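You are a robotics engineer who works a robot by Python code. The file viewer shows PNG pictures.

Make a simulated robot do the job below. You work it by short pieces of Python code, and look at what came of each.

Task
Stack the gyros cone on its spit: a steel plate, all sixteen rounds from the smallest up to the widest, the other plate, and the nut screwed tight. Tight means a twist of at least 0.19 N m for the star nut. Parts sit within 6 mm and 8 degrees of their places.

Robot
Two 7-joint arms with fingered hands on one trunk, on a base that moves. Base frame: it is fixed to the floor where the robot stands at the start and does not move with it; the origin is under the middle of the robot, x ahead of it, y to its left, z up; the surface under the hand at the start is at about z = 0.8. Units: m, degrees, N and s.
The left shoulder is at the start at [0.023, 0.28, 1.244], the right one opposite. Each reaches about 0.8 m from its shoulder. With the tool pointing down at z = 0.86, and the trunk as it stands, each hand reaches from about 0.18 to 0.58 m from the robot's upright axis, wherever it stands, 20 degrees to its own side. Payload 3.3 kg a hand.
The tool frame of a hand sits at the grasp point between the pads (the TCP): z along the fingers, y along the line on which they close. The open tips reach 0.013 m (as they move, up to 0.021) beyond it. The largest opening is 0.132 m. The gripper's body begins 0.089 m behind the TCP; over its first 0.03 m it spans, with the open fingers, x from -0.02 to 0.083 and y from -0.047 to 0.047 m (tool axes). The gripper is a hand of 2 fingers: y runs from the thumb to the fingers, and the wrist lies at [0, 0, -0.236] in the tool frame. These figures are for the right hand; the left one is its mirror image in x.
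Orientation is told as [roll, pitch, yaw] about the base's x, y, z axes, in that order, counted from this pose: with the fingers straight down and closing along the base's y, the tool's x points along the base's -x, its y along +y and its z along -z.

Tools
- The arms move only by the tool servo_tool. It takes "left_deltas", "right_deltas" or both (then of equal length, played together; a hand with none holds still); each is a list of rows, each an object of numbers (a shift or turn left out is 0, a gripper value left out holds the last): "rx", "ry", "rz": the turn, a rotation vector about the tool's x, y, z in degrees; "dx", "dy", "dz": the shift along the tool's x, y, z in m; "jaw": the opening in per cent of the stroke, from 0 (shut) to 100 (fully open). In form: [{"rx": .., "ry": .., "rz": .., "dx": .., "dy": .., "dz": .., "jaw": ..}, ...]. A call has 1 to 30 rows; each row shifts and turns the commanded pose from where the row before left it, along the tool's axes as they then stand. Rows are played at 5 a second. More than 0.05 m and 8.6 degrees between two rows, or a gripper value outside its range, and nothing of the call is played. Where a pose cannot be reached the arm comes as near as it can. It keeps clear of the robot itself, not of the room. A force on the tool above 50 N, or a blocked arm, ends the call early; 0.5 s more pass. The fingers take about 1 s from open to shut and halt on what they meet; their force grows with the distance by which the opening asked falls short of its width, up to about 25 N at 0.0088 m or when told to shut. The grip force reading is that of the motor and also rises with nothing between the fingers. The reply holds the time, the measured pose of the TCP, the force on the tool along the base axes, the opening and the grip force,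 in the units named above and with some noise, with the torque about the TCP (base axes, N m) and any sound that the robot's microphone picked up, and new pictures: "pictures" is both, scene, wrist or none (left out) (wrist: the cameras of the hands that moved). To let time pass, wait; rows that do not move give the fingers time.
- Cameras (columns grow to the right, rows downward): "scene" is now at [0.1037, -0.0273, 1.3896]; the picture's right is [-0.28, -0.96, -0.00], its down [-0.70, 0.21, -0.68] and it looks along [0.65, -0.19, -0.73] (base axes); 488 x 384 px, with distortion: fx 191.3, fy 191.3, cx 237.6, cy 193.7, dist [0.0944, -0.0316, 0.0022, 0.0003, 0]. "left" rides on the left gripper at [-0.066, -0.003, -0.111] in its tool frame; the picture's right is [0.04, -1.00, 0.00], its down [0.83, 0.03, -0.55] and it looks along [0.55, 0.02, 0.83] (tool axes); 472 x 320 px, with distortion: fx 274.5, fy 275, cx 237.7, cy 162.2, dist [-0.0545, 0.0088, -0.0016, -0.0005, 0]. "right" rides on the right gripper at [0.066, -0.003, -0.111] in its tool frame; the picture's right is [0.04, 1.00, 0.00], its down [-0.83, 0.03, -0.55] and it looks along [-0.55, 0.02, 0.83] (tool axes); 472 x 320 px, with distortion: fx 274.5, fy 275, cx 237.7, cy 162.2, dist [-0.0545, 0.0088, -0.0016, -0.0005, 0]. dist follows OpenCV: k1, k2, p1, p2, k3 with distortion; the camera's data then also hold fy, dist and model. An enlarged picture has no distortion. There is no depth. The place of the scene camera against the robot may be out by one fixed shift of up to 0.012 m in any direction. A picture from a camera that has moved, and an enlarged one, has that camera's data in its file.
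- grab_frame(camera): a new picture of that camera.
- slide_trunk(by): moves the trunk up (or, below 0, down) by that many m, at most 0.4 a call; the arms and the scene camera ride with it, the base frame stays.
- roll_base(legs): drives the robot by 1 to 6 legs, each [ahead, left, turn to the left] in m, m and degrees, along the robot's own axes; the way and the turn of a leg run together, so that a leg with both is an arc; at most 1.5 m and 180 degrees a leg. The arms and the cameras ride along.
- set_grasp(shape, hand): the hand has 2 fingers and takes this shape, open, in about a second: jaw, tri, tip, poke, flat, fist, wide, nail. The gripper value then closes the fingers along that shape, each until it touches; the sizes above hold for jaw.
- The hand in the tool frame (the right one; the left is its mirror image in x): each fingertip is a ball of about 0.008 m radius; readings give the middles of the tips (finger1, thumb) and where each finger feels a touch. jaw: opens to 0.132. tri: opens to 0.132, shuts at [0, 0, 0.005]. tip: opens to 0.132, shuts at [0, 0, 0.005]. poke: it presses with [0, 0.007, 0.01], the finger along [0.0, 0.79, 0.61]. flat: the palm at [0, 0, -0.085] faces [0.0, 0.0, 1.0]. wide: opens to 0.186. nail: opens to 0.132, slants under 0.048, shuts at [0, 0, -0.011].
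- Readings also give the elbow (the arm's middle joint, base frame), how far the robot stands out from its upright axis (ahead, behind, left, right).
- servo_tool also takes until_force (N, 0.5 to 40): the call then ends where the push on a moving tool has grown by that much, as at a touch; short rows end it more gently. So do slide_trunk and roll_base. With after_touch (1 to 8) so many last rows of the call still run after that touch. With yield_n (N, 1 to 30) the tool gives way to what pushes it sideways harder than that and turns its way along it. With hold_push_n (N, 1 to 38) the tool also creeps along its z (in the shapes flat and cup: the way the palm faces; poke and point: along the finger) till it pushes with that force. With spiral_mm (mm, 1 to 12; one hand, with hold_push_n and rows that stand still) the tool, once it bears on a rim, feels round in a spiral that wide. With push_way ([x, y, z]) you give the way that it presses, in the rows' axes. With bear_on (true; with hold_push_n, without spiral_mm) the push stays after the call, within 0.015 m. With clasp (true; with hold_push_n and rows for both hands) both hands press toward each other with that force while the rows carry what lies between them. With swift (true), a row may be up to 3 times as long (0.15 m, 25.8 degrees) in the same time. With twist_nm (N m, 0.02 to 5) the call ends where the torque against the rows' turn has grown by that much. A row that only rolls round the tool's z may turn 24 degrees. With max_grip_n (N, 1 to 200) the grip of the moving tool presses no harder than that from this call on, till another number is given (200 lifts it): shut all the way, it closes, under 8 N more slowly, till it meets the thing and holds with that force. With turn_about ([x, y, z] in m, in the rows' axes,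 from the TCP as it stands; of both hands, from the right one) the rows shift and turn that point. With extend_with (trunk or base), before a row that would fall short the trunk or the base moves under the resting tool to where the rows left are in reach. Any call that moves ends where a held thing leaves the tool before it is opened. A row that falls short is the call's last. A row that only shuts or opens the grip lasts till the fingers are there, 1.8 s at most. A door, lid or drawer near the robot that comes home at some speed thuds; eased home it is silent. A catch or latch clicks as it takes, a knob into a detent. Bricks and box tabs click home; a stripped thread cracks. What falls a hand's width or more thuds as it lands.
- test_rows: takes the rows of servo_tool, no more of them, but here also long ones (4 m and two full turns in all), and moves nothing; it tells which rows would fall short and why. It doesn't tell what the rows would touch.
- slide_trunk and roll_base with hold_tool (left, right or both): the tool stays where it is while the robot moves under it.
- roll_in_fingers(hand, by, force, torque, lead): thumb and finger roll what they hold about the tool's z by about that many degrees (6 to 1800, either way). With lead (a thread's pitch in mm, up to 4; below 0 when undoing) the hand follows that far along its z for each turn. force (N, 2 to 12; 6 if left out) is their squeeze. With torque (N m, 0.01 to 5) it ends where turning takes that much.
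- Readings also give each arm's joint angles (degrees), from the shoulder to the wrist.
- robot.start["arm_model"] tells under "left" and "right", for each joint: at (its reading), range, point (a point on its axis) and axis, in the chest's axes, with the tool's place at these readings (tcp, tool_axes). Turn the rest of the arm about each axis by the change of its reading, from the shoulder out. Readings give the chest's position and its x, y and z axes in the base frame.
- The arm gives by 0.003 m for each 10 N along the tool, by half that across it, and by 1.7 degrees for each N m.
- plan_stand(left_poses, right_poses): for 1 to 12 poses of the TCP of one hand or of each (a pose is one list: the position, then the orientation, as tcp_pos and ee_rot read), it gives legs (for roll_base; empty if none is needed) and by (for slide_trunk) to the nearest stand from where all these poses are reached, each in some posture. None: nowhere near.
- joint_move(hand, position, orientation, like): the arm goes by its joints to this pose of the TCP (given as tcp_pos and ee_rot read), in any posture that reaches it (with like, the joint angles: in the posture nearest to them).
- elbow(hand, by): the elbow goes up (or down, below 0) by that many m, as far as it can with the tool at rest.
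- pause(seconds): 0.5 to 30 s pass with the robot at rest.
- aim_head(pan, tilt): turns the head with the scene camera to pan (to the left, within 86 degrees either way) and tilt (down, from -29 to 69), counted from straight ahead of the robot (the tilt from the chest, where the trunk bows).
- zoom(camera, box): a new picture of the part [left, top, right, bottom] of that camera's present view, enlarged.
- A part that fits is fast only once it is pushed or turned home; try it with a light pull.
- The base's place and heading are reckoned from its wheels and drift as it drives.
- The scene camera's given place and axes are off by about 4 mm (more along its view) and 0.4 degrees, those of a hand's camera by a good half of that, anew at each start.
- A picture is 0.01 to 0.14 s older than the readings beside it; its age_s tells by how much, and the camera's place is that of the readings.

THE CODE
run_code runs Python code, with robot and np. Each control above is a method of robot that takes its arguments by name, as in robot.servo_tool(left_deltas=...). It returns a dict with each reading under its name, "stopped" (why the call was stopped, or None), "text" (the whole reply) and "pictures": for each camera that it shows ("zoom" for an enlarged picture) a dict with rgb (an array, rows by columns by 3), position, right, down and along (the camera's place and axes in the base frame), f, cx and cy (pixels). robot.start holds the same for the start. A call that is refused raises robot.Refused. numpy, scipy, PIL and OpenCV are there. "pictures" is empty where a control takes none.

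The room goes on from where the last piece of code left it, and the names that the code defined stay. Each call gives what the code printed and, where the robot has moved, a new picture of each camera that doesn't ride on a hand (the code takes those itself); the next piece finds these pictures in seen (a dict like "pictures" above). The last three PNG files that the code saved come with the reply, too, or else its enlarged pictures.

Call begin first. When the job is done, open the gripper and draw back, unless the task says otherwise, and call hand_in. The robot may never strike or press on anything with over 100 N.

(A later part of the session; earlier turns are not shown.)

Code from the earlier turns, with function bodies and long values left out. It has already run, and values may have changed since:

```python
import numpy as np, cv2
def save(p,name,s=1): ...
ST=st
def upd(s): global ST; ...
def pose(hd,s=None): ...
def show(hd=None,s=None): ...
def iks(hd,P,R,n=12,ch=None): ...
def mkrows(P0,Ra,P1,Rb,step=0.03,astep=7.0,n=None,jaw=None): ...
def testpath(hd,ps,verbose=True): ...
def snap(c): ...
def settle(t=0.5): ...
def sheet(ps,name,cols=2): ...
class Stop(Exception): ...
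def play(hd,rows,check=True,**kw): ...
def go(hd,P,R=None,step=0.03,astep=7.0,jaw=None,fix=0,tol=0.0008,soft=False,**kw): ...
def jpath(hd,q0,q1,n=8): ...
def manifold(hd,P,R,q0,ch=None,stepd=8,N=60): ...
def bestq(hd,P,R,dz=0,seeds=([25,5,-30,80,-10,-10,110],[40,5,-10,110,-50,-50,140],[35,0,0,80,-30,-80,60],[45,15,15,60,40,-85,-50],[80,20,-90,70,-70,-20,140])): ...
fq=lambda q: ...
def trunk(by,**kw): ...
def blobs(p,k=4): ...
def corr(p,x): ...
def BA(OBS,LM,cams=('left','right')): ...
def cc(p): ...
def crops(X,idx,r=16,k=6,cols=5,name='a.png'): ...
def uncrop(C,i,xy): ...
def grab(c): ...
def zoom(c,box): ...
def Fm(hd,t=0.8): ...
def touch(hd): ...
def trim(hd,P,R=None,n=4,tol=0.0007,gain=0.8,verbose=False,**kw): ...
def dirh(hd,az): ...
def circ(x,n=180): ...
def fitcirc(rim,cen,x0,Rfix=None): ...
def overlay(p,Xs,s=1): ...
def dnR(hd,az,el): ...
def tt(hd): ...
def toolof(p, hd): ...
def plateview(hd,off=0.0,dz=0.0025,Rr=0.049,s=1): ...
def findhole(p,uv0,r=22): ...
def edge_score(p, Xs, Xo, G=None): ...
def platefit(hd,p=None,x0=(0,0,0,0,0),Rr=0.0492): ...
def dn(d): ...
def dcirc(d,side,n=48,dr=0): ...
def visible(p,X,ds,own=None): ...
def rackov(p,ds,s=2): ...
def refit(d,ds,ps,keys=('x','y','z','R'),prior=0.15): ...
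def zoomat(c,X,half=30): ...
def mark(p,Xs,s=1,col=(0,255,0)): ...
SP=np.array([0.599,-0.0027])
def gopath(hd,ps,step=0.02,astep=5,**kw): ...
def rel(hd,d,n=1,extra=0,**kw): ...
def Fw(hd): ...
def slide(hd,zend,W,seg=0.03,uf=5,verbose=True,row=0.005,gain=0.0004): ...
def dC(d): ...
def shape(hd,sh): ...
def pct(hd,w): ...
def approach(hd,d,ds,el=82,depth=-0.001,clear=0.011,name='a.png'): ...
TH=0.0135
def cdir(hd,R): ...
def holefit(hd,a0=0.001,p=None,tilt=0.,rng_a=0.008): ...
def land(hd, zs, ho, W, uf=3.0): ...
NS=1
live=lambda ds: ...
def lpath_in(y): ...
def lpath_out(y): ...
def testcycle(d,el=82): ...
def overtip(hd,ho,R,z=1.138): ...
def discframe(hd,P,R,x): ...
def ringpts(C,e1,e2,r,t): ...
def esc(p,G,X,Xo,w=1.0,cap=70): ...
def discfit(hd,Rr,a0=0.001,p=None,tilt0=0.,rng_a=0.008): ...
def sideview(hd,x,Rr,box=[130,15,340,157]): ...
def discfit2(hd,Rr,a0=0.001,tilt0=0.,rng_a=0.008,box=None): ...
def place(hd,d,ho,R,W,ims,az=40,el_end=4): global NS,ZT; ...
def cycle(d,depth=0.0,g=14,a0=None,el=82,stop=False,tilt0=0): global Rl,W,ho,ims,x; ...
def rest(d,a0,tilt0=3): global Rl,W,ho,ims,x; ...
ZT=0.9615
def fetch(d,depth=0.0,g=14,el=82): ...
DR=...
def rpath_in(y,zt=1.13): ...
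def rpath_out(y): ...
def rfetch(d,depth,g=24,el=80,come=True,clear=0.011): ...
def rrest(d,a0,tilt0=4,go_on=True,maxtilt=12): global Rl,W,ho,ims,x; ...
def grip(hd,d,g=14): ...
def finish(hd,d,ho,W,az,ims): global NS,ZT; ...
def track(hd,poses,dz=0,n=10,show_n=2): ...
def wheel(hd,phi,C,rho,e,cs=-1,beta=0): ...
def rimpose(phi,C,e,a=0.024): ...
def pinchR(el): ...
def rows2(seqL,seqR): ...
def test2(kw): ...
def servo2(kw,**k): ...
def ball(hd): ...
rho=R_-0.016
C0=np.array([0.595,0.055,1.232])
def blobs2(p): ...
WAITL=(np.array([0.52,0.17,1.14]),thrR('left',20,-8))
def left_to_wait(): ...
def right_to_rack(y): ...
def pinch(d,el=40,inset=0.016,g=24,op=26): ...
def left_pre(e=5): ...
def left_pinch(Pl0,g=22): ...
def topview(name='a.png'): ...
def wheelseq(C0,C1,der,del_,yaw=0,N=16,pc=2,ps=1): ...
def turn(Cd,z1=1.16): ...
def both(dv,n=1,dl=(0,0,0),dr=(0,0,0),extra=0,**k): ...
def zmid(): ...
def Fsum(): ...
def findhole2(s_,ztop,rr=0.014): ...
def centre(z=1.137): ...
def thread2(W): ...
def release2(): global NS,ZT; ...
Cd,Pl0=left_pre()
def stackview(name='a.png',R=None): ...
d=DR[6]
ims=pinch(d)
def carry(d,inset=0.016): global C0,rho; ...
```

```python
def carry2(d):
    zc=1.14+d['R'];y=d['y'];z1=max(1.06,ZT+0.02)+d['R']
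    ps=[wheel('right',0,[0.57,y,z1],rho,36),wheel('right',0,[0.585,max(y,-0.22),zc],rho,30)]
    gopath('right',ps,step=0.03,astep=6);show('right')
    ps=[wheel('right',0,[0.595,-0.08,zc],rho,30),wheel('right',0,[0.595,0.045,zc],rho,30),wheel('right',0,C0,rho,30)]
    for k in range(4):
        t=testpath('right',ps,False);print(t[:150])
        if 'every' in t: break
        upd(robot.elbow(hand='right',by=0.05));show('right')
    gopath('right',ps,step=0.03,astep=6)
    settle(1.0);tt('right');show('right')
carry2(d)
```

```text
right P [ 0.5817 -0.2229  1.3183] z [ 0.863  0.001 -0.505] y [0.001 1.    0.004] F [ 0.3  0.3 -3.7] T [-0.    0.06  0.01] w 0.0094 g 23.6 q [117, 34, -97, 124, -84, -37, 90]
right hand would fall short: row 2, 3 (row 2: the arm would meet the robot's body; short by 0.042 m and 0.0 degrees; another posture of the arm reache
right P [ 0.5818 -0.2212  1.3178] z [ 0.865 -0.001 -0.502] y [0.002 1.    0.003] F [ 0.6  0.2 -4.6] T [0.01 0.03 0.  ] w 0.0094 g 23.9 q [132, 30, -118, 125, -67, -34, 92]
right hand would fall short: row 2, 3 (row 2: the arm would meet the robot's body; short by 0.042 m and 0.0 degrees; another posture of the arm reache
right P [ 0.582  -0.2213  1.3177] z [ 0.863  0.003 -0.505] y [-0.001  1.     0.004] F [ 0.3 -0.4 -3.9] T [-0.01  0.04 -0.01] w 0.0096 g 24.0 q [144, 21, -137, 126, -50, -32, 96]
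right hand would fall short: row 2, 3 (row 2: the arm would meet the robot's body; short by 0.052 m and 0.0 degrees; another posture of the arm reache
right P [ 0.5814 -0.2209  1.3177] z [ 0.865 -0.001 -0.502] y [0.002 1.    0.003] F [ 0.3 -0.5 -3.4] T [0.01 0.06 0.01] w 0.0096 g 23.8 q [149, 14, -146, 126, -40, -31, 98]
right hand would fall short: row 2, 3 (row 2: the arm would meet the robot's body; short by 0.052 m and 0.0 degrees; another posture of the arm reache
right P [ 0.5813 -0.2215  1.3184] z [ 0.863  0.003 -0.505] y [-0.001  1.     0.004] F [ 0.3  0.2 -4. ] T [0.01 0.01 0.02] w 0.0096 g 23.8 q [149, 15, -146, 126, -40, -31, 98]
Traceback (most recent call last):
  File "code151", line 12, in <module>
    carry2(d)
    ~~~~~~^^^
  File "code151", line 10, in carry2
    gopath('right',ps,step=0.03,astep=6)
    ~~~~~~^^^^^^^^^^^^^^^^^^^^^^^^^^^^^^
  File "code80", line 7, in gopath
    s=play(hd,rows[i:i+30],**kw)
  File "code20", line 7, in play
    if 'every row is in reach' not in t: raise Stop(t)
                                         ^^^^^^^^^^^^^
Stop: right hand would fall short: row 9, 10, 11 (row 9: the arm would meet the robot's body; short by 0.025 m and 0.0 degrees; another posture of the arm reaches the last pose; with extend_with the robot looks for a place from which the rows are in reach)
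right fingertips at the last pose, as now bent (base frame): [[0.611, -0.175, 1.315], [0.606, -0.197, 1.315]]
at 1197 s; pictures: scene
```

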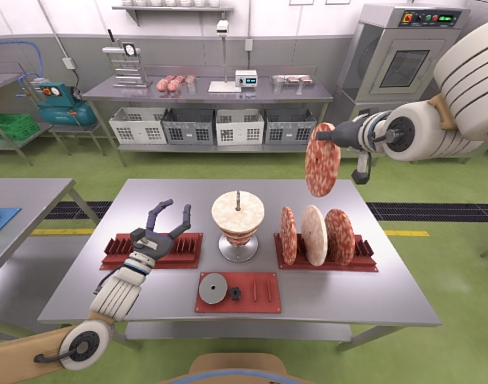

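```python
print(ST['trunk travel left (down, up)'],ST['chest position'],ST['right_elbow'])
zc=1.14+d['R']
for y in(-0.46,-0.35,-0.22,-0.1,0.0,0.055):
    P,R=wheel('right',0,[0.59,y,zc],rho,30)
    print('y',y);seen_=[]
    for q in iks('right',P,R,n=14):
        if any(min(np.abs(q-o).max() for o in m)<12 for m in seen_): continue
        m=manifold('right',P,R,q);seen_.append(m)
        print('   ',[np.round(x).astype(int).tolist() for x in (m[0],m[len(m)//3],m[2*len(m)//3],m[-1])])
```

```text
[-0.681, 0.08] [0.0788, -0.1395, 1.3991] [0.1949, -0.5064, 1.6339]
y -0.46
    [[-65, 99, 81, 112, -50, -20, 24], [-35, 103, 45, 112, -43, -18, 27], [-14, 120, 5, 114, -20, -14, 37], [-18, 144, -18, 114, 11, -14, 49]]
    [[48, 64, -7, 108, -79, -31, 14], [77, 79, -54, 111, -58, -22, 21], [118, 80, -102, 112, -50, -20, 25], [152, 75, -144, 113, -39, -17, 29]]
    [[151, 16, 143, 113, 38, -17, 60], [143, 7, 132, 111, 53, -21, 66], [133, -1, 119, 110, 68, -26, 72], [122, -5, 105, 108, 82, -32, 76]]
    [[46, 21, 8, 109, 72, -114, -164], [50, 1, 34, 113, 22, -107, -144], [64, -11, 61, 113, -29, -108, -123], [82, -13, 87, 109, -71, -113, -107]]
y -0.35
    [[-23, 144, 11, 124, -17, -27, 63], [-30, 129, 31, 124, -35, -29, 58], [-44, 120, 53, 123, -49, -31, 54], [-61, 116, 77, 123, -60, -33, 52]]
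    [[147, 54, -144, 124, -39, -29, 57], [128, 62, -115, 123, -55, -32, 53], [100, 64, -78, 122, -70, -35, 49], [79, 59, -48, 121, -83, -38, 47]]
    [[52, -22, 44, 124, -37, -106, -101], [42, -7, 21, 125, 0, -105, -112], [40, 14, -4, 124, 44, -107, -124], [47, 32, -27, 121, 79, -111, -133]]
y -0.22
    [[114, 34, -96, 122, -83, -39, 87], [126, 32, -112, 123, -71, -36, 89], [137, 26, -127, 124, -58, -33, 92], [146, 18, -142, 124, -44, -31, 96]]
    [[72, 32, -74, 122, 79, -110, -92], [49, 21, -38, 125, 35, -106, -82], [39, -1, -8, 125, -15, -105, -68], [42, -22, 17, 124, -58, -108, -57]]
    [[-65, 146, 84, 122, -83, -38, 87], [-61, 146, 79, 122, -79, -37, 88], [-57, 147, 73, 123, -75, -37, 88], [-57, 147, 73, 123, -75, -37, 88]]
y -0.1
    [[123, 7, -106, 109, -81, -32, 104], [133, 2, -119, 111, -67, -26, 108], [143, -5, -132, 112, -53, -21, 113], [151, -15, -144, 113, -38, -18, 119]]
    [[84, 13, -90, 110, 76, -114, -75], [63, 11, -59, 114, 27, -108, -57], [50, -2, -32, 114, -23, -107, -36], [46, -22, -6, 110, -74, -114, -17]]
y 0.0
    [[84, -7, -90, 88, 79, -115, -78], [70, -4, -69, 97, 30, -106, -50], [61, -9, -47, 97, -22, -106, -21], [57, -22, -26, 90, -72, -112, 8]]
y 0.055
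    [[79, -20, -84, 71, 79, -107, -84], [73, -15, -72, 83, 36, -103, -53], [67, -16, -55, 85, -15, -102, -19], [66, -22, -40, 78, -58, -105, 11]]
    [[117, -22, -99, 70, -83, -30, 93], [117, -22, -99, 70, -83, -30, 93], [120, -23, -103, 71, -80, -26, 95], [120, -23, -103, 71, -80, -26, 95]]
at 1197 s; pictures: none, as the robot has not moved
```

```python
qn=np.array(ST['right_joint angles'],float)
def branch(P,R,q0):
    m=manifold('right',P,R,q0,stepd=8,N=90)
    return m
for x in(0.57,0.62):
  for y in(-0.22,-0.30):
    for z in(1.16,1.236):
        for el in(30,38,46):
            P,R=wheel('right',0,[x,y,z],rho,el);m=branch(P,R,qn)
            if m: print(x,y,z,el,len(m),np.round(m[0]).astype(int).tolist(),np.round(m[-1]).astype(int).tolist(),'j6 range',round(min(q[5] for q in m)),round(max(q[5] for q in m)))
```

```text
0.57 -0.22 1.16 30 9 [110, 31, -108, 128, -81, -51, 99] [135, 11, -147, 129, -45, -46, 107] j6 range -51 -46
0.57 -0.22 1.16 38 10 [110, 34, -102, 123, -79, -39, 89] [139, 14, -147, 125, -39, -32, 98] j6 range -39 -32
0.57 -0.22 1.16 46 11 [109, 34, -96, 116, -81, -27, 81] [142, 15, -147, 120, -37, -17, 93] j6 range -27 -17
0.57 -0.22 1.236 30 9 [124, 32, -107, 128, -79, -36, 96] [150, 14, -146, 130, -41, -32, 101] j6 range -36 -32
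0.57 -0.22 1.236 38 10 [122, 34, -99, 121, -81, -25, 87] [152, 16, -145, 124, -40, -17, 95] j6 range -25 -17
0.57 -0.22 1.236 46 10 [124, 33, -98, 113, -80, -14, 80] [152, 17, -144, 117, -39, -3, 90] j6 range -14 -3
0.57 -0.3 1.16 30 16 [134, 42, -146, 131, -35, -48, 69] [72, 54, -59, 129, -83, -53, 59] j6 range -53 -48
0.57 -0.3 1.16 38 13 [138, 39, -147, 127, -38, -33, 73] [92, 54, -78, 125, -80, -40, 64] j6 range -40 -33
0.57 -0.3 1.16 46 12 [141, 36, -147, 121, -40, -19, 73] [101, 51, -85, 118, -81, -28, 64] j6 range -28 -19
0.57 -0.3 1.236 30 12 [108, 54, -85, 129, -81, -37, 71] [150, 39, -147, 131, -41, -33, 76] j6 range -37 -33
0.57 -0.3 1.236 38 12 [112, 52, -85, 122, -83, -26, 68] [152, 36, -147, 125, -41, -19, 76] j6 range -26 -19
0.57 -0.3 1.236 46 11 [119, 48, -92, 114, -82, -14, 65] [153, 33, -147, 118, -42, -4, 74] j6 range -14 -4
0.62 -0.22 1.16 30 15 [81, 36, -70, 113, -83, -58, 63] [131, 15, -147, 117, -37, -41, 91] j6 range -58 -41
0.62 -0.22 1.16 38 14 [91, 34, -77, 107, -83, -45, 66] [135, 15, -147, 113, -35, -26, 88] j6 range -45 -26
0.62 -0.22 1.16 46 13 [98, 32, -83, 100, -82, -32, 64] [136, 14, -147, 106, -34, -12, 85] j6 range -32 -12
0.62 -0.22 1.236 30 12 [107, 35, -89, 113, -81, -41, 74] [144, 15, -147, 117, -37, -28, 91] j6 range -41 -28
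0.62 -0.22 1.236 38 12 [110, 33, -87, 106, -82, -30, 70] [146, 16, -146, 111, -37, -14, 87] j6 range -30 -14
0.62 -0.22 1.236 46 12 [113, 30, -88, 96, -83, -19, 64] [146, 15, -145, 103, -37, 1, 83] j6 range -19 1
0.62 -0.3 1.16 30 21 [53, 41, -29, 114, -81, -59, 30] [130, 39, -146, 119, -28, -42, 63] j6 range -59 -42
0.62 -0.3 1.16 38 17 [134, 35, -146, 114, -33, -27, 68] [74, 46, -53, 109, -83, -45, 45] j6 range -45 -27
0.62 -0.3 1.16 46 14 [136, 32, -146, 107, -35, -13, 69] [91, 45, -72, 102, -81, -31, 49] j6 range -31 -13
0.62 -0.3 1.236 30 16 [144, 36, -147, 118, -34, -29, 69] [87, 49, -60, 114, -84, -43, 52] j6 range -43 -29
0.62 -0.3 1.236 38 14 [146, 33, -147, 112, -37, -15, 70] [100, 47, -73, 107, -83, -31, 54] j6 range -31 -15
0.62 -0.3 1.236 46 12 [146, 29, -147, 104, -38, 0, 69] [111, 44, -86, 98, -80, -18, 52] j6 range -18 0
at 1197 s; pictures: none, as the robot has not moved
```

```python
for x in(0.62,0.66):
  for y in(-0.26,-0.30,-0.34):
    for z in(1.16,):
        for el in(15,20,25):
            P,R=wheel('right',0,[x,y,z],rho,el);m=branch(P,R,qn)
            if m: print(x,y,z,el,len(m),np.round(m[0]).astype(int).tolist(),np.round(m[-1]).astype(int).tolist(),'j6 range',round(min(q[5] for q in m)),round(max(q[5] for q in m)))
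```

```text
0.62 -0.26 1.16 15 36 [16, -21, 8, 122, 7, -61, -118] [118, 36, -147, 122, -1, -69, 44] j6 range -69 -61
0.62 -0.26 1.16 20 42 [22, -21, 3, 121, 31, -68, -137] [124, 30, -147, 121, -24, -61, 69] j6 range -71 -61
0.62 -0.26 1.16 25 56 [128, 28, -146, 120, -30, -52, 75] [33, -20, -2, 117, 72, -71, -171] j6 range -79 -52
0.62 -0.3 1.16 15 35 [20, -20, 25, 122, -21, -63, -101] [113, 49, -146, 122, 18, -62, 17] j6 range -63 -60
0.62 -0.3 1.16 20 39 [23, -20, 21, 122, -8, -71, -111] [122, 45, -147, 122, -7, -57, 43] j6 range -71 -57
0.62 -0.3 1.16 25 56 [34, -18, 7, 118, 64, -77, -169] [127, 41, -147, 120, -21, -50, 57] j6 range -79 -50
0.62 -0.34 1.16 15 38 [31, -22, 47, 119, -50, -65, -91] [114, 57, -147, 120, 21, -54, 11] j6 range -65 -52
0.62 -0.34 1.16 20 39 [34, -21, 46, 119, -50, -73, -89] [121, 56, -146, 120, 0, -51, 28] j6 range -73 -51
0.62 -0.34 1.16 25 31 [33, 10, 22, 115, -82, -70, -23] [127, 52, -146, 119, -15, -46, 42] j6 range -70 -46
0.66 -0.26 1.16 15 36 [23, -21, 12, 112, 6, -57, -119] [117, 31, -147, 112, -5, -61, 50] j6 range -62 -57
0.66 -0.26 1.16 20 39 [27, -19, 7, 111, 21, -64, -128] [122, 28, -147, 111, -18, -54, 64] j6 range -67 -54
0.66 -0.26 1.16 25 46 [34, -21, 5, 109, 46, -68, -149] [125, 27, -146, 110, -25, -46, 69] j6 range -74 -46
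0.66 -0.3 1.16 15 35 [26, -19, 23, 112, -12, -60, -108] [115, 43, -146, 112, 8, -56, 31] j6 range -60 -55
0.66 -0.3 1.16 20 39 [30, -22, 22, 112, 4, -67, -124] [120, 40, -146, 112, -8, -51, 46] j6 range -67 -51
0.66 -0.3 1.16 25 46 [36, -21, 16, 109, 33, -72, -147] [125, 37, -147, 110, -17, -44, 56] j6 range -74 -44
0.66 -0.34 1.16 15 37 [33, -20, 40, 110, -29, -62, -105] [114, 50, -147, 111, 14, -50, 22] j6 range -62 -48
0.66 -0.34 1.16 20 39 [35, -20, 36, 110, -19, -69, -112] [120, 48, -147, 110, -1, -46, 35] j6 range -69 -46
0.66 -0.34 1.16 25 47 [40, -22, 29, 109, 22, -75, -147] [124, 46, -146, 109, -13, -40, 44] j6 range -76 -40
at 1197 s; pictures: none, as the robot has not moved
```

```python
Pa=wheel('right',0,[0.62,-0.33,1.17],rho,22)
for q in branch(*Pa,qn)[::2]: print(np.round(q).astype(int).tolist())
gopath('right',[Pa],step=0.02,astep=4);show('right');tt('right');print(ST['right_elbow'])
```

```text
[33, -22, 38, 120, -32, -78, -101]
[33, -20, 39, 120, -43, -78, -90]
[33, -17, 39, 119, -53, -77, -78]
[33, -12, 37, 119, -62, -76, -66]
[32, -7, 33, 118, -68, -75, -54]
[31, 1, 27, 118, -71, -72, -42]
[29, 10, 20, 118, -69, -69, -31]
[28, 19, 11, 118, -66, -66, -22]
[29, 28, 3, 119, -62, -63, -14]
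[31, 37, -6, 119, -57, -61, -7]
[34, 45, -16, 119, -52, -58, 0]
[40, 52, -27, 120, -47, -57, 5]
[47, 57, -39, 120, -43, -55, 10]
[55, 61, -51, 120, -39, -54, 14]
[64, 63, -63, 120, -35, -53, 17]
[74, 64, -75, 120, -32, -53, 20]
[83, 65, -87, 120, -30, -52, 23]
[93, 64, -99, 121, -27, -52, 26]
[102, 63, -112, 121, -24, -51, 29]
[111, 60, -124, 121, -20, -51, 32]
[119, 57, -136, 121, -16, -50, 36]
[126, 51, -147, 121, -11, -50, 40]
right P [ 0.6159 -0.333   1.254 ] z [ 0.928 -0.002 -0.371] y [ 0.001  1.    -0.003] F [-0.6  0.4 -3.5] T [0.02 0.11 0.02] w 0.0096 g 24.2 q [123, 56, -138, 122, -16, -50, 37]
  t 1198.7 w 0.0096 g 24.2 tips [[-0.4, 13.0, 3.8], [-0.4, -9.8, 4.5]] touch [[-0.4, 9.4, 3.5], [0.1, -5.0, 4.2]]
[0.1526, -0.6766, 1.4746]
at 1199 s; pictures: scene
```

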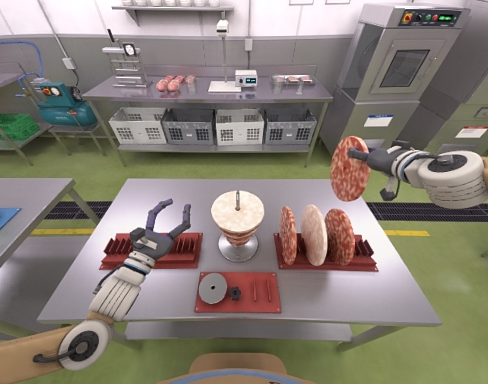

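```python
zc=1.14+d['R']
def crossps(v):
    end=[wheel('right',0,[0.595,-0.08,zc],rho,30),wheel('right',0,[0.595,0.045,zc],rho,30),wheel('right',0,C0,rho,30)]
    return [[wheel('right',0,[0.6,-0.2,1.2],rho,28)],[wheel('right',0,[0.6,-0.33,1.17],rho,36),wheel('right',0,[0.59,-0.22,zc],rho,30)],[wheel('right',0,[0.62,-0.2,1.17],rho,22),wheel('right',0,[0.6,-0.15,zc],rho,28)],[wheel('right',0,[0.58,-0.28,1.17],rho,32),wheel('right',0,[0.59,-0.2,zc],rho,32)]][v]+end
def testrows(hd,ps,step=0.03,astep=6):
    P0,Ra=pose(hd);rows=[]
    for P,R in ps:
        P=np.array(P,float);rows+=mkrows(P0,Ra,P,R,step,astep);P0,Ra=P,R
    return robot.test_rows(**{hd+'_deltas':rows[:30]})['text'].split('\n')[0],len(rows)
for k in range(3):
    upd(robot.elbow(hand='right',by=-0.13));show('right');print(ST['right_elbow'])
for v in range(4): print(v,testrows('right',crossps(v)))
```

```text
right P [ 0.6147 -0.3322  1.2523] z [ 0.928  0.001 -0.371] y [-0.002  1.    -0.003] F [-0.6 -0.3 -3.7] T [0.03 0.07 0.01] w 0.0095 g 23.8 q [66, 64, -65, 121, -35, -54, 18]
[0.1324, -0.6892, 1.3535]
right P [ 0.6154 -0.3312  1.253 ] z [ 0.929 -0.001 -0.37 ] y [-0.001  1.    -0.003] F [-0.4  0.7 -3.5] T [0.02 0.07 0.04] w 0.0092 g 23.2 q [32, 40, -8, 120, -57, -60, -4]
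[0.1452, -0.6249, 1.2207]
right P [ 0.6167 -0.3309  1.253 ] z [ 0.929  0.003 -0.37 ] y [-0.004  1.    -0.003] F [-0.  -0.4 -4.8] T [0.01 0.02 0.04] w 0.0092 g 23.4 q [30, 10, 20, 119, -72, -69, -29]
[0.1893, -0.507, 1.1628]
0 ("right hand would fall short: row 15 (row 15: the arm would meet the robot's body; short by 0.015 m and 0.0 degrees; another posture of the arm reaches the last pose; with extend_with the robot looks for a place from which the rows are in reach)", 16)
1 ("right hand would fall short: row 17, 18, 19 (row 17: the arm would meet the robot's body; short by 0.012 m and 0.0 degrees; another posture of the arm reaches the last pose; with extend_with the robot looks for a place from which the rows are in reach)", 19)
2 ('every row is in reach', 17)
3 ("right hand would fall short: row 16, 17, 18 (row 16: the arm would meet the robot's body; short by 0.012 m and 0.0 degrees; another posture of the arm reaches the last pose; with extend_with the robot looks for a place from which the rows are in reach)", 18)
at 1203 s; pictures: scene
```

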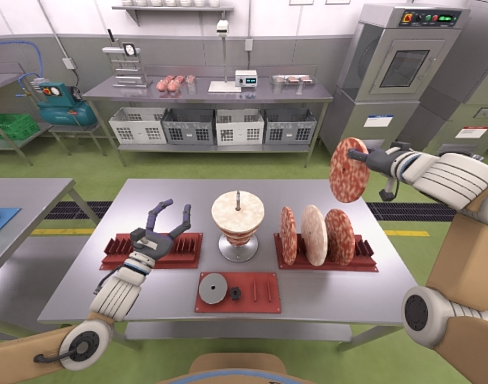

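```python
gopath('right',crossps(2),step=0.03,astep=6);settle(1.0);tt('right');show('right')
Cd,Pl0=left_pre();print(Cd)
sheet([grab('left'),grab('right')],'a.png')
```

```text
t 1209.5 w 0.0092 g 24.0 tips [[0.1, 12.1, 3.8], [-0.4, -9.8, 4.5]] touch [[0.2, 9.1, 3.8], [-0.1, -4.1, 4.6]]
right P [0.5901 0.0566 1.3199] z [ 0.869 -0.003 -0.494] y [0.004 1.    0.001] F [-0.7  0.8 -4.6] T [ 0.01  0.02 -0.01] w 0.0092 g 24.0 q [68, -16, -56, 85, -13, -102, -20]
[0.5945 0.0566 1.2374]
at 1211 s; pictures: scene, a.png
```

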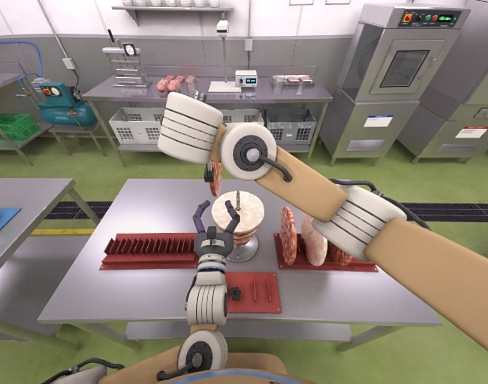

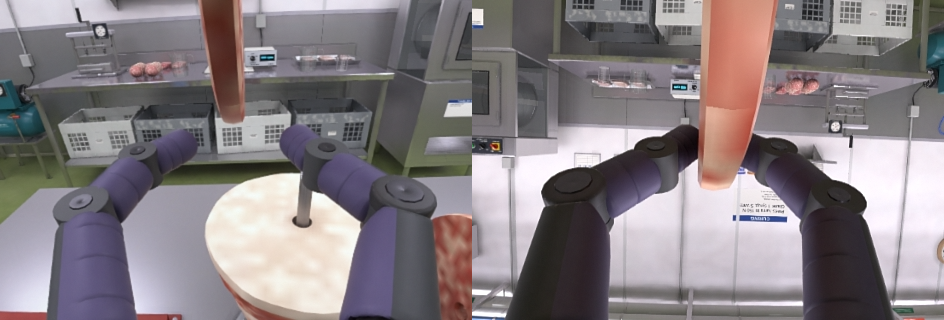

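```python
def hangfit():
    e=dict(x=Cd[0],y=Cd[1]+0.0015,z=Cd[2],R=d['R'],lean=0.0);ps=[grab('left'),grab('right')]
    e0=dict(e);sc=refit(e,[e],ps,keys=('x','y','z','lean'),prior=0);print(sc,{k:round(float(e[k]-e0[k]),4) for k in e})
    sheet([rackov(ps[0],[e0],1),rackov(ps[1],[e0],1),rackov(ps[0],[e],1),rackov(ps[1],[e],1)],'a.png');return e
e=hangfit()
```

```text
5.37421178817749 {'x': 0.0015, 'y': 0.002, 'z': 0.002, 'R': 0.0, 'lean': 0.0}
at 1211 s; pictures: a.png
```

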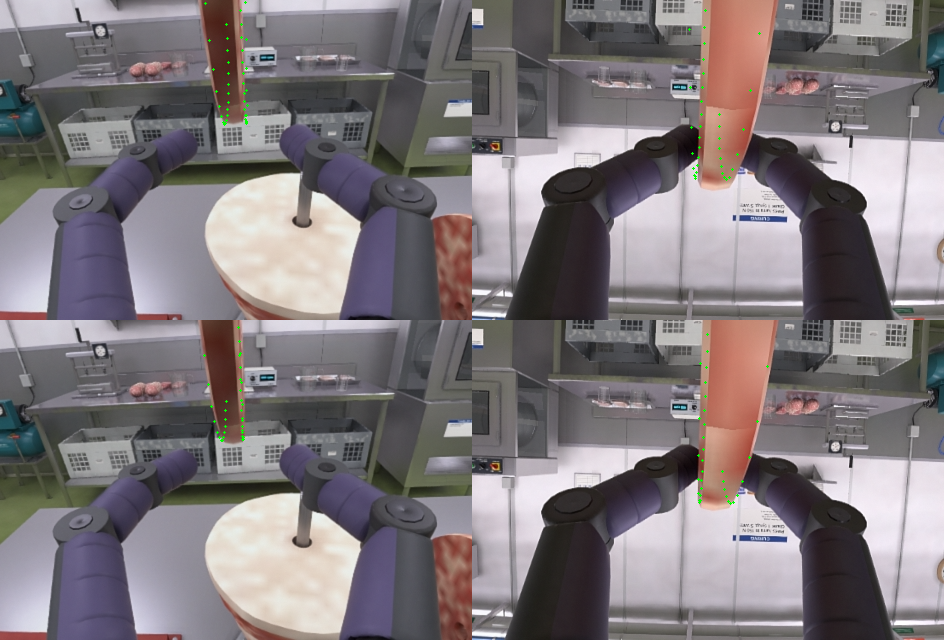

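```python
Pl0=(Pl0[0]+[0,0.002,0],Pl0[1]);Cd=Cd+[0,0.002,0]
left_pinch(Pl0)
turn(Cd)
s_,zt=topview('a.png')
```

```text
[ 0.     -0.0004 -0.0009]
  t 1214.5 w 0.0396 g 0.0 tips [[1.0, 27.7, 4.6], [-0.5, -28.2, 5.5]] touch None
  t 1216.7 w 0.0103 g 22.1 tips [[-0.2, 14.3, 4.1], [0.1, -8.6, 3.4]] touch [[-0.1, 10.5, 3.8], [0.6, -4.1, 4.3]]
left P [0.5757 0.0582 1.1574] z [ 0.996 -0.     0.087] y [-0.     1.     0.001] F [-0.9 -1.   0.5] T [-0.01  0.03  0.05] w 0.0103 g 22.1 q [16, -5, -62, 85, 62, -9, 90]
right P [0.5892 0.0563 1.3197] z [ 0.869  0.001 -0.495] y [0.001 1.    0.003] F [ 0.2  1.3 -4.1] T [ 0.04 -0.   -0.04] w 0.0091 g 24.1 q [68, -16, -56, 85, -13, -102, -19]
1.2 2 15 right hand would fall short: row 9 (row 9: the arm would meet the robot's body; short by 0.005 m and 2.0 degre
1 2 15 right hand would fall short: row 9 (row 9: the arm would meet the robot's body; short by 0.007 m and 3.0 degre
1 3 12 every row is in reach
left P [0.5897 0.0821 1.1591] z [ 0.707 -0.707 -0.003] y [ 0.005 -0.     1.   ] F [-0.4 -1.  -2.4] T [0.01 0.03 0.13] w 0.0096 g 21.4 q [48, 40, -85, 96, 24, -2, 56]
right P [ 0.5867 -0.0846  1.1555] z [ 0.806  0.592 -0.002] y [ 0.005 -0.003  1.   ] F [-0.6  0.3 -1.5] T [ 0.02 -0.01 -0.08] w 0.0089 g 24.0 q [7, -4, 2, 99, -39, -14, 7]
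  t 1220.5 w 0.0096 g 21.4 tips [[-0.2, 14.3, 4.1], [0.1, -8.6, 3.4]] touch [[0.2, 8.7, 4.4], [-0.1, -4.3, 3.4]]
  t 1220.5 w 0.0089 g 24.0 tips [[0.1, 12.1, 3.8], [0.1, -9.7, 4.6]] touch [[0.0, 9.1, 3.7], [0.3, -4.2, 3.8]]
at 1220 s; pictures: scene, a.png
```

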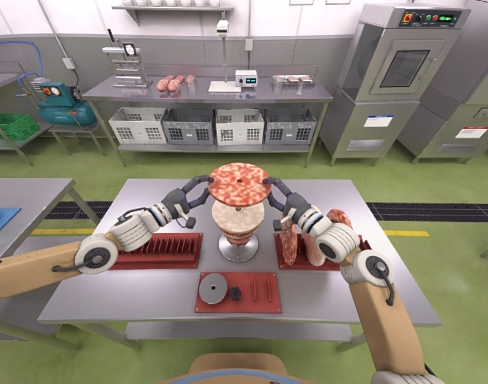

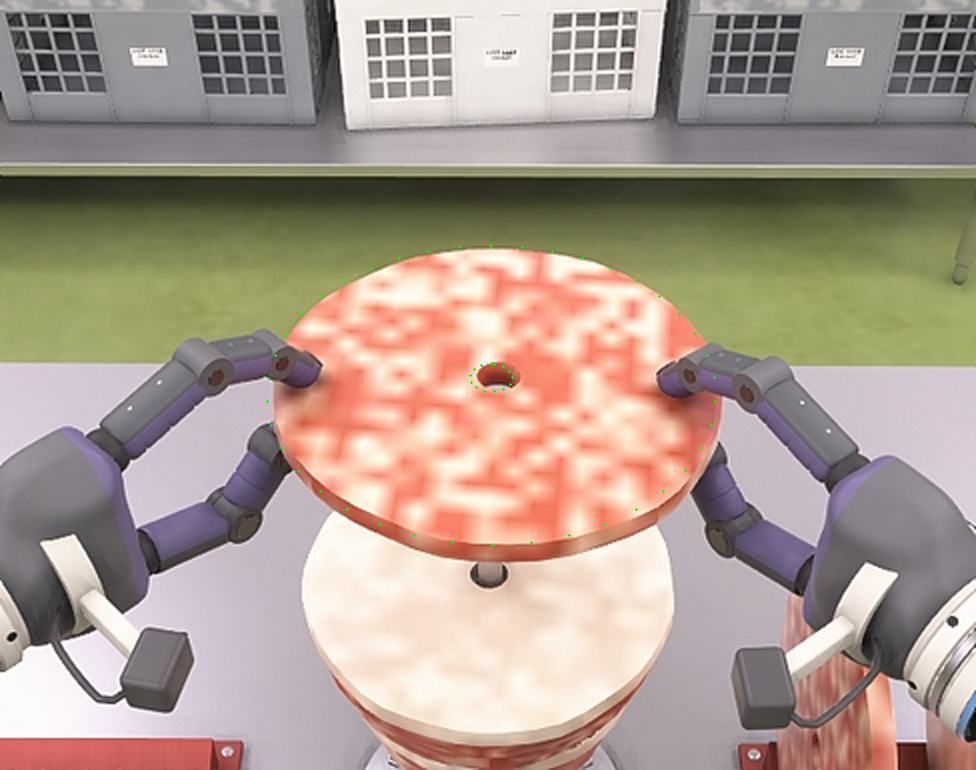

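```python
W=1050*np.pi*d['R']**2*TH*9.81;print(W)
ims=centre();r=thread2(W);print(r);show()
s_,zt=topview('a.png');save(grab('right')['rgb'],'b.png')
```

```text
4.02609866556278
hole off 0.0005 -0.0035 score 8.5
hole off 0.0005 0.0005 score 8.44
1.1195 [2.2 0.3 0.8] stopped in row 6 (right hand): the force on the to
1.113 [2.  1.6 1.6] stopped in row 4 (right hand): the force on the to
1.0732 [4.7 3.2 1. ] 
1.0696 [-0.9  0.5 -1.3] 
end
left P [0.59   0.0851 1.069 ] z [ 0.703 -0.711 -0.003] y [0.006 0.001 1.   ] F [-0.2 -2.9 -3. ] T [ 0.04 -0.    0.03] w 0.0093 g 22.7 q [40, 31, -86, 74, 30, 13, 56]
right P [ 0.5881 -0.0811  1.0703] z [ 0.805  0.593 -0.002] y [ 0.003 -0.002  1.   ] F [-0.7  3.4 -2.3] T [-0.04  0.01 -0.02] w 0.0089 g 24.2 q [7, -2, -1, 80, -36, 2, -4]
at 1227 s; pictures: scene, a.png, b.png
```

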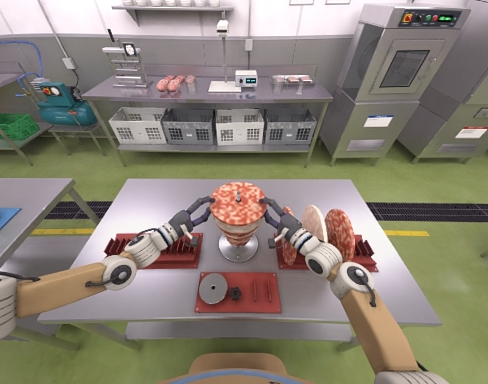

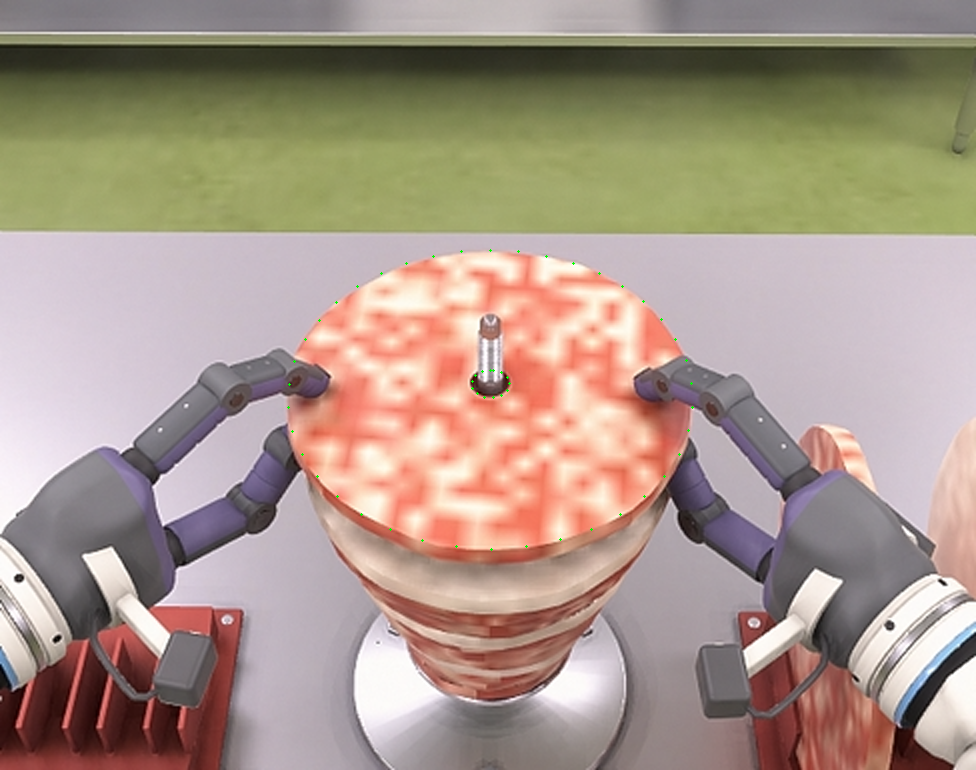

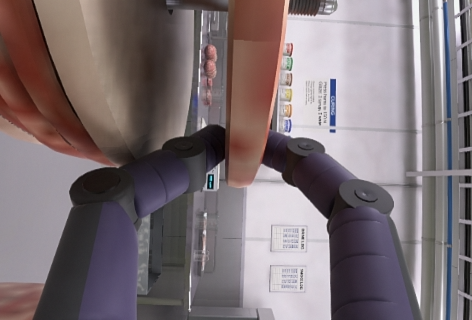

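```python
def release2():
    global ZT,NS
    servo2({'left_deltas':[dict(jaw=13.5)],'right_deltas':[dict(jaw=13.5)]},max_grip_n=200);print(Fsum().round(1),ST['left_gripper_width'],ST['right_gripper_width'])
    out={}
    for hd in('left','right'):
        P,R=pose(hd);rad=np.r_[ball(hd)[:2]-SP,0];rad/=np.linalg.norm(rad);v=rad-0.5*R[:,2]*[1,1,0];out[hd]=v/(v@rad)
    for dr_,dz,n in((0.008,0.0,3),(0.008,-0.005,3),(0.010,-0.002,4),(0.008,0.002,3)):
        both([0,0,dz],n=n,dl=dr_*out['left'],dr=dr_*out['right']);print(Fw('left').round(1),Fw('right').round(1),(ST['stopped'] or '')[:60],[l for l in ST['text'].split('\n') if 'sound' in l.lower() or 'thud' in l])
    ZT+=TH;NS+=1
release2();print(NS,ZT)
stackview();sheet([grab('left'),grab('right')],'b.png');show()
```

```text
[-1.8 -2.3 -0.1] 0.016 0.0182
[-0.7 -1.  -1.8] [ 0.2  1.1 -2. ]  []
[ 0.6  1.4 -1.9] [ 0.8  0.9 -1.6]  []
[-0.1 -0.3  0.3] [-0.  -0.5 -1.8]  []
[-0.3 -0.6 -0.6] [ 0.8 -0.4  0.6]  []
13 1.0425000000000002
left P [0.581  0.1208 1.0634] z [ 0.705 -0.71  -0.003] y [ 0.005 -0.     1.   ] F [-0.3 -0.6 -0.6] T [ 0.02 -0.01  0.  ] w 0.0178 g 0.0 q [38, 36, -85, 76, 30, 16, 57]
right P [ 0.5773 -0.1132  1.0656] z [ 0.804  0.595 -0.003] y [0.003 0.002 1.   ] F [ 0.8 -0.4  0.6] T [ 0.01  0.03 -0.02] w 0.017 g 0.0 q [5, 2, 2, 82, -38, 4, -1]
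at 1233 s; pictures: scene, a.png, b.png
```

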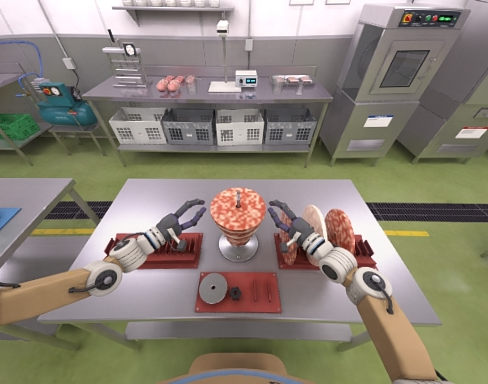

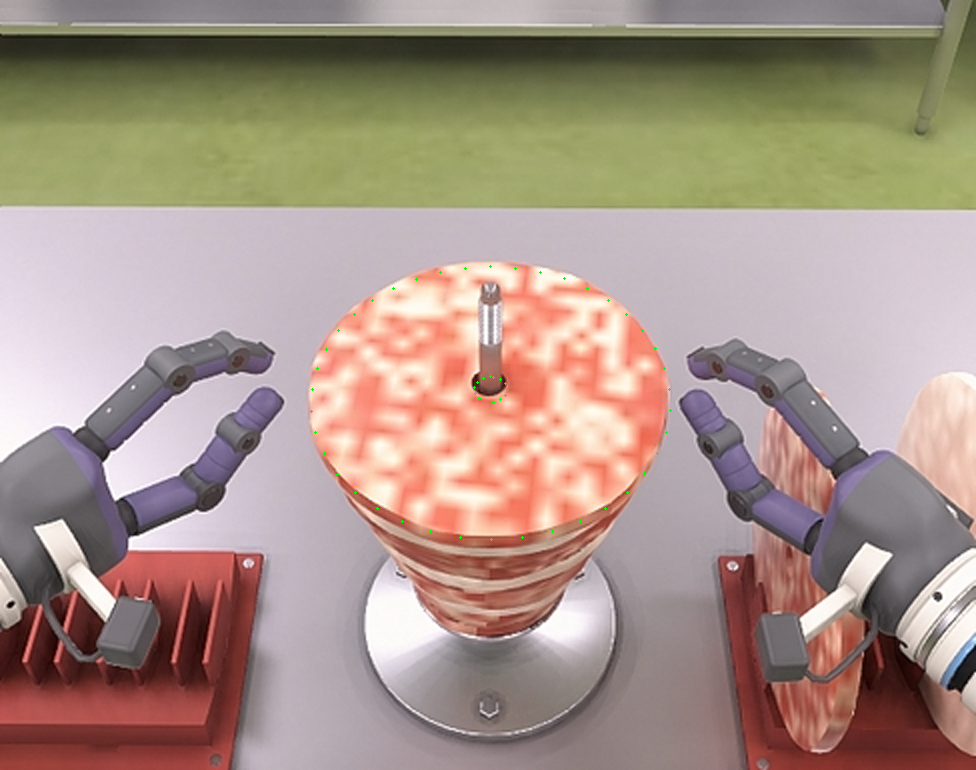

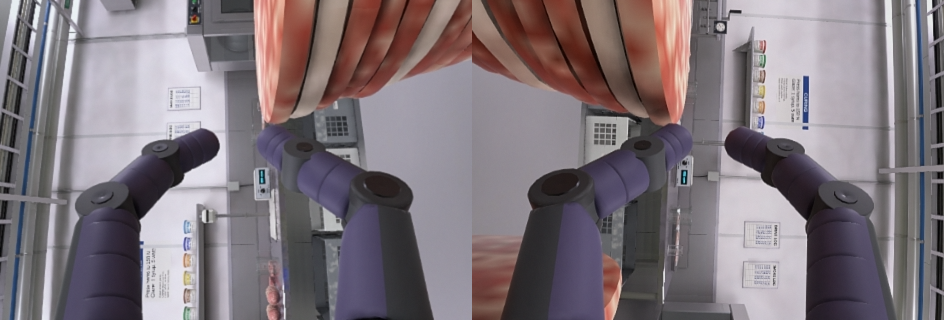

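```python
def clear_up():
    both([0,0,0.02],n=2,dl=[-0.004,0.006,0],dr=[-0.004,-0.006,0]);both([0,0,0.05],n=3,dl=[-0.01,0.012,0],dr=[-0.01,-0.012,0]);print(ST['stopped'])
    servo2({'left_deltas':[dict(jaw=30)],'right_deltas':[dict(jaw=26)]})
def left_to_wait():
    P,R=pose('left');gopath('left',[([0.54,0.17,1.19],R),(WAITL[0]+[0,0.01,0.02],WAITL[1])],step=0.035,astep=8)
def right_to_rack(y):
    P,R=pose('right');gopath('right',[([0.55,-0.18,1.18],R),([0.56,min(y,-0.25),1.13],pinchR(40))],step=0.035,astep=8)
clear_up();d=DR[4];d['y']=-0.3725
left_to_wait();right_to_rack(d['y']);show()
ims=pinch(d)
save(np.hstack([ims[0],ims[1],ims[2]['rgb']]),'a.png')
```

```text
None
left P [0.5203 0.1804 1.1618] z [ 0.93  -0.339  0.139] y [0.342 0.94  0.004] F [ 0.4 -0.8 -0.1] T [-0.05 -0.02  0.01] w 0.0397 g 0.0 q [18, 42, -74, 113, 54, -7, 117]
right P [ 0.5612 -0.3698  1.1274] z [ 0.766  0.005 -0.643] y [-0.004  1.     0.003] F [ 0.5  0.6 -0.4] T [ 0.02 -0.01  0.02] w 0.0353 g 0.1 q [22, 45, -5, 116, -70, -52, 6]
[ 0.0002 -0.0002  0.0007]
  t 1248.5 w 0.0353 g 0.1 tips [[-0.6, 25.0, 4.7], [-0.1, -26.4, 3.3]] touch None
  t 1250.5 w 0.0107 g 24.1 tips [[-1.0, 11.7, 4.1], [0.0, -12.4, 3.9]] touch [[-0.8, 7.3, 3.8], [0.1, -7.3, 3.9]]
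right P [ 0.5631 -0.3728  1.0024] z [ 0.763 -0.001 -0.647] y [0.002 1.    0.   ] F [ 0.2 -0.2 -0.1] T [ 0.01 -0.03 -0.02] w 0.0107 g 24.1 q [5, 39, -14, 101, -21, -44, -36]
at 1251 s; pictures: scene, a.png
```

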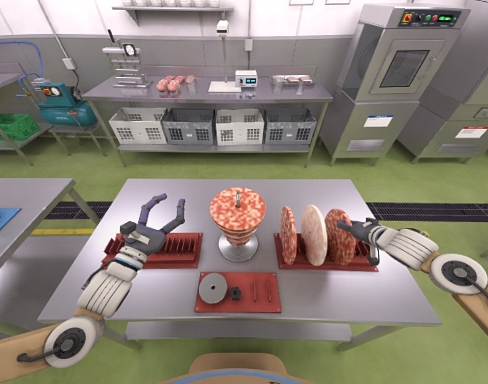

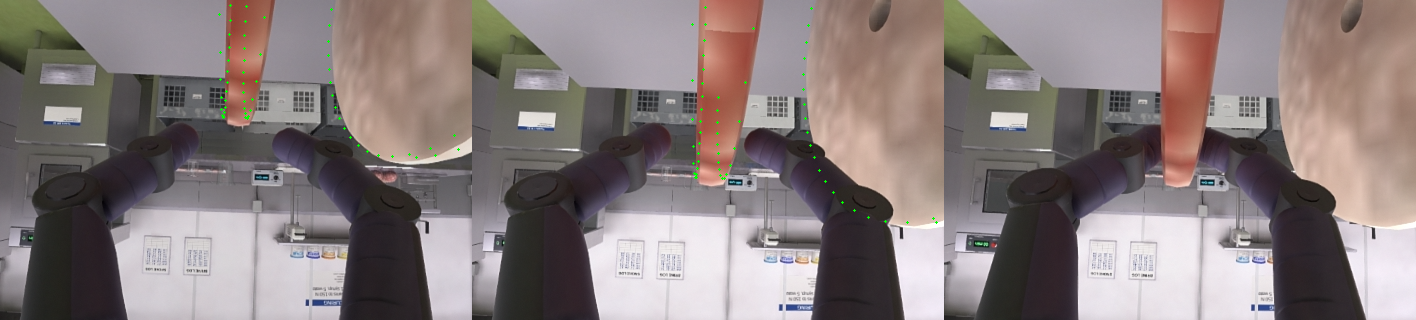

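```python
def lift(d,inset=0.016):
    global C0,rho
    rho=d['R']-inset
    rel('right',[0,0,0.02],n=4,until_force=14)
    if ST['stopped']: raise Stop(ST['stopped'])
    rel('right',[0,0,0.04],n=4);print(Fm('right',0.5));tt('right');d['gone']=True;C0=np.array([0.595,0.055,1.235])
def cross(d,zlow=1.055):
    zc=1.14+d['R'];y=d['y'];z1=zlow+d['R'];w=lambda C,e:wheel('right',0,C,rho,e)
    end=[w([0.595,-0.08,zc],30),w([0.595,0.045,zc],30),w(C0,30)]
    V=[[w([0.57,y,z1],36),w([0.585,max(y,-0.22),zc],30)]]
    for e1,x1 in((28,0.59),(22,0.6),(18,0.6)):
        V.append([w([0.568,y,z1],e1),w([x1,max(y,-0.2),z1+0.015],e1),w([0.6,-0.15,zc],28)])
    for i,v in enumerate(V):
        t,n=testrows('right',v+end,step=0.035);print(i,n,t[:90])
        if 'every' in t and n<=30:
            gopath('right',v+end,step=0.035,astep=6);settle(1.0);tt('right');show('right');return
    raise Stop('no crossing')
lift(d);cross(d)
```

```text
[ 0.2957  0.4147 -4.65  ]
  t 1253.4 w 0.0106 g 24.3 tips [[-1.0, 11.7, 4.1], [0.0, -12.4, 3.9]] touch [[-0.1, 6.2, 4.1], [0.2, -6.4, 3.5]]
0 21 right hand would fall short: row 20, 21 (row 20: the arm would meet the robot's body; shor
1 22 right hand would fall short: row 20, 21, 22 (row 20: the arm would meet the robot's body; 
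2 23 right hand would fall short: row 21, 22, 23 (row 21: the arm would meet the robot's body; 
3 23 every row is in reach
  t 1260.2 w 0.0106 g 24.0 tips [[-1.0, 11.7, 4.1], [0.3, -12.3, 3.5]] touch [[0.6, 6.7, 4.9], [0.3, -5.9, 4.5]]
right P [0.5913 0.0566 1.3252] z [ 0.869 -0.002 -0.495] y [ 0.001  1.    -0.003] F [-0.1 -0.1 -4.2] T [-0.04  0.01 -0.02] w 0.0106 g 24.0 q [71, -14, -65, 84, 15, -103, -39]
at 1260 s; pictures: scene
```

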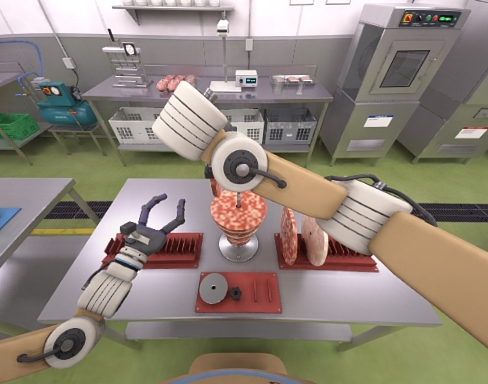

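```python
Cd,Pl0=left_pre();print(Cd);e=hangfit()
```

```text
[0.5956 0.0564 1.2387]
5.3278021812438965 {'x': 0.0045, 'y': 0.0, 'z': 0.001, 'R': 0.0, 'lean': 0.0}
at 1262 s; pictures: scene, a.png
```

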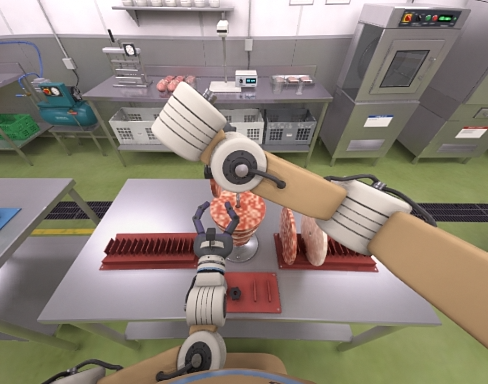

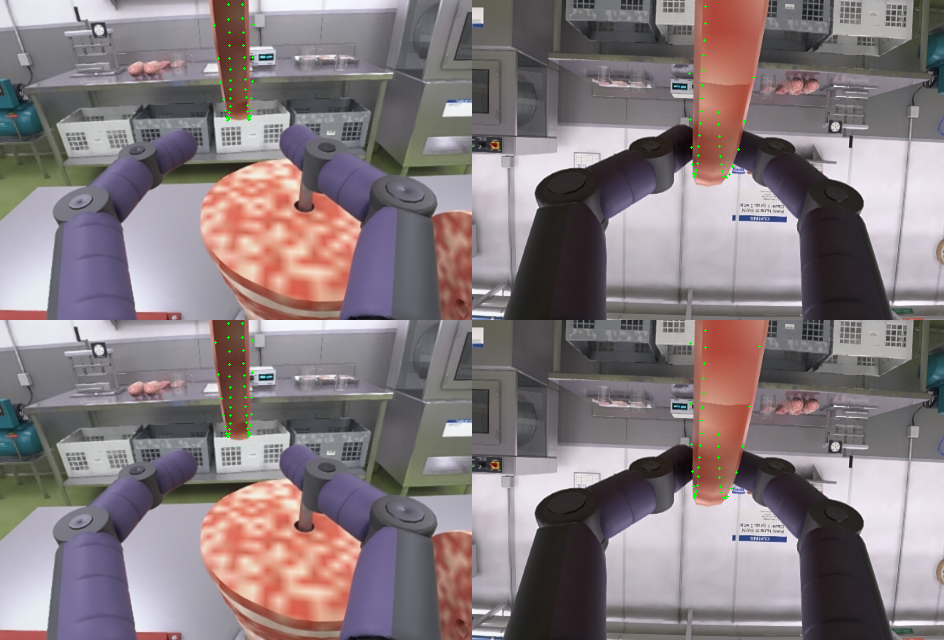

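```python
Pl0=(Pl0[0]+[0.001,0.0015,0],Pl0[1]);Cd=Cd+[0.001,0.001,0]
left_pinch(Pl0)
turn(Cd)
s_,zt=topview('a.png')
```

```text
[-0.0002  0.0007 -0.0007]
  t 1266.0 w 0.0398 g 0.0 tips [[-0.1, 28.0, 5.0], [0.1, -27.8, 5.4]] touch None
  t 1268.0 w 0.0113 g 22.1 tips [[0.4, 12.9, 4.3], [0.6, -11.3, 4.6]] touch [[0.0, 8.3, 3.7], [-0.3, -5.4, 3.4]]
left P [0.5767 0.0584 1.155 ] z [0.996 0.005 0.087] y [-0.005  1.     0.001] F [ 0.5 -0.8  0.5] T [0.06 0.03 0.  ] w 0.0113 g 22.1 q [17, -5, -63, 84, 63, -9, 91]
right P [0.5913 0.0563 1.3255] z [ 0.869 -0.003 -0.495] y [0.003 1.    0.   ] F [ 0.7  0.5 -4.6] T [0.03 0.03 0.02] w 0.0108 g 23.7 q [71, -15, -65, 84, 15, -103, -39]
1.2 2 15 right hand would fall short: row 9 (row 9: the arm would meet the robot's body; short by 0.016 m and 6.0 degre
1 2 15 every row is in reach
left P [0.5889 0.0832 1.1605] z [ 0.702 -0.712  0.003] y [-0.004  0.001  1.   ] F [-0.9 -6.3 -2.1] T [ 0.02 -0.01  0.07] w 0.0113 g 21.9 q [49, 40, -88, 95, 26, -2, 58]
right P [ 0.5891 -0.0931  1.1602] z [ 0.768  0.64  -0.007] y [-0.002  0.014  1.   ] F [-0.4  6.6 -2.3] T [ 0.03  0.02 -0.09] w 0.0103 g 24.0 q [9, 2, 2, 98, -43, -12, 12]
  t 1272.7 w 0.0113 g 21.9 tips [[0.4, 12.9, 4.3], [0.6, -11.3, 4.6]] touch [[0.4, 8.3, 4.1], [-0.3, -5.6, 4.4]]
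  t 1272.7 w 0.0103 g 24.0 tips [[-1.0, 11.7, 4.1], [0.4, -11.5, 4.2]] touch [[0.2, 6.8, 4.0], [0.1, -6.7, 4.5]]
at 1273 s; pictures: scene, a.png
```

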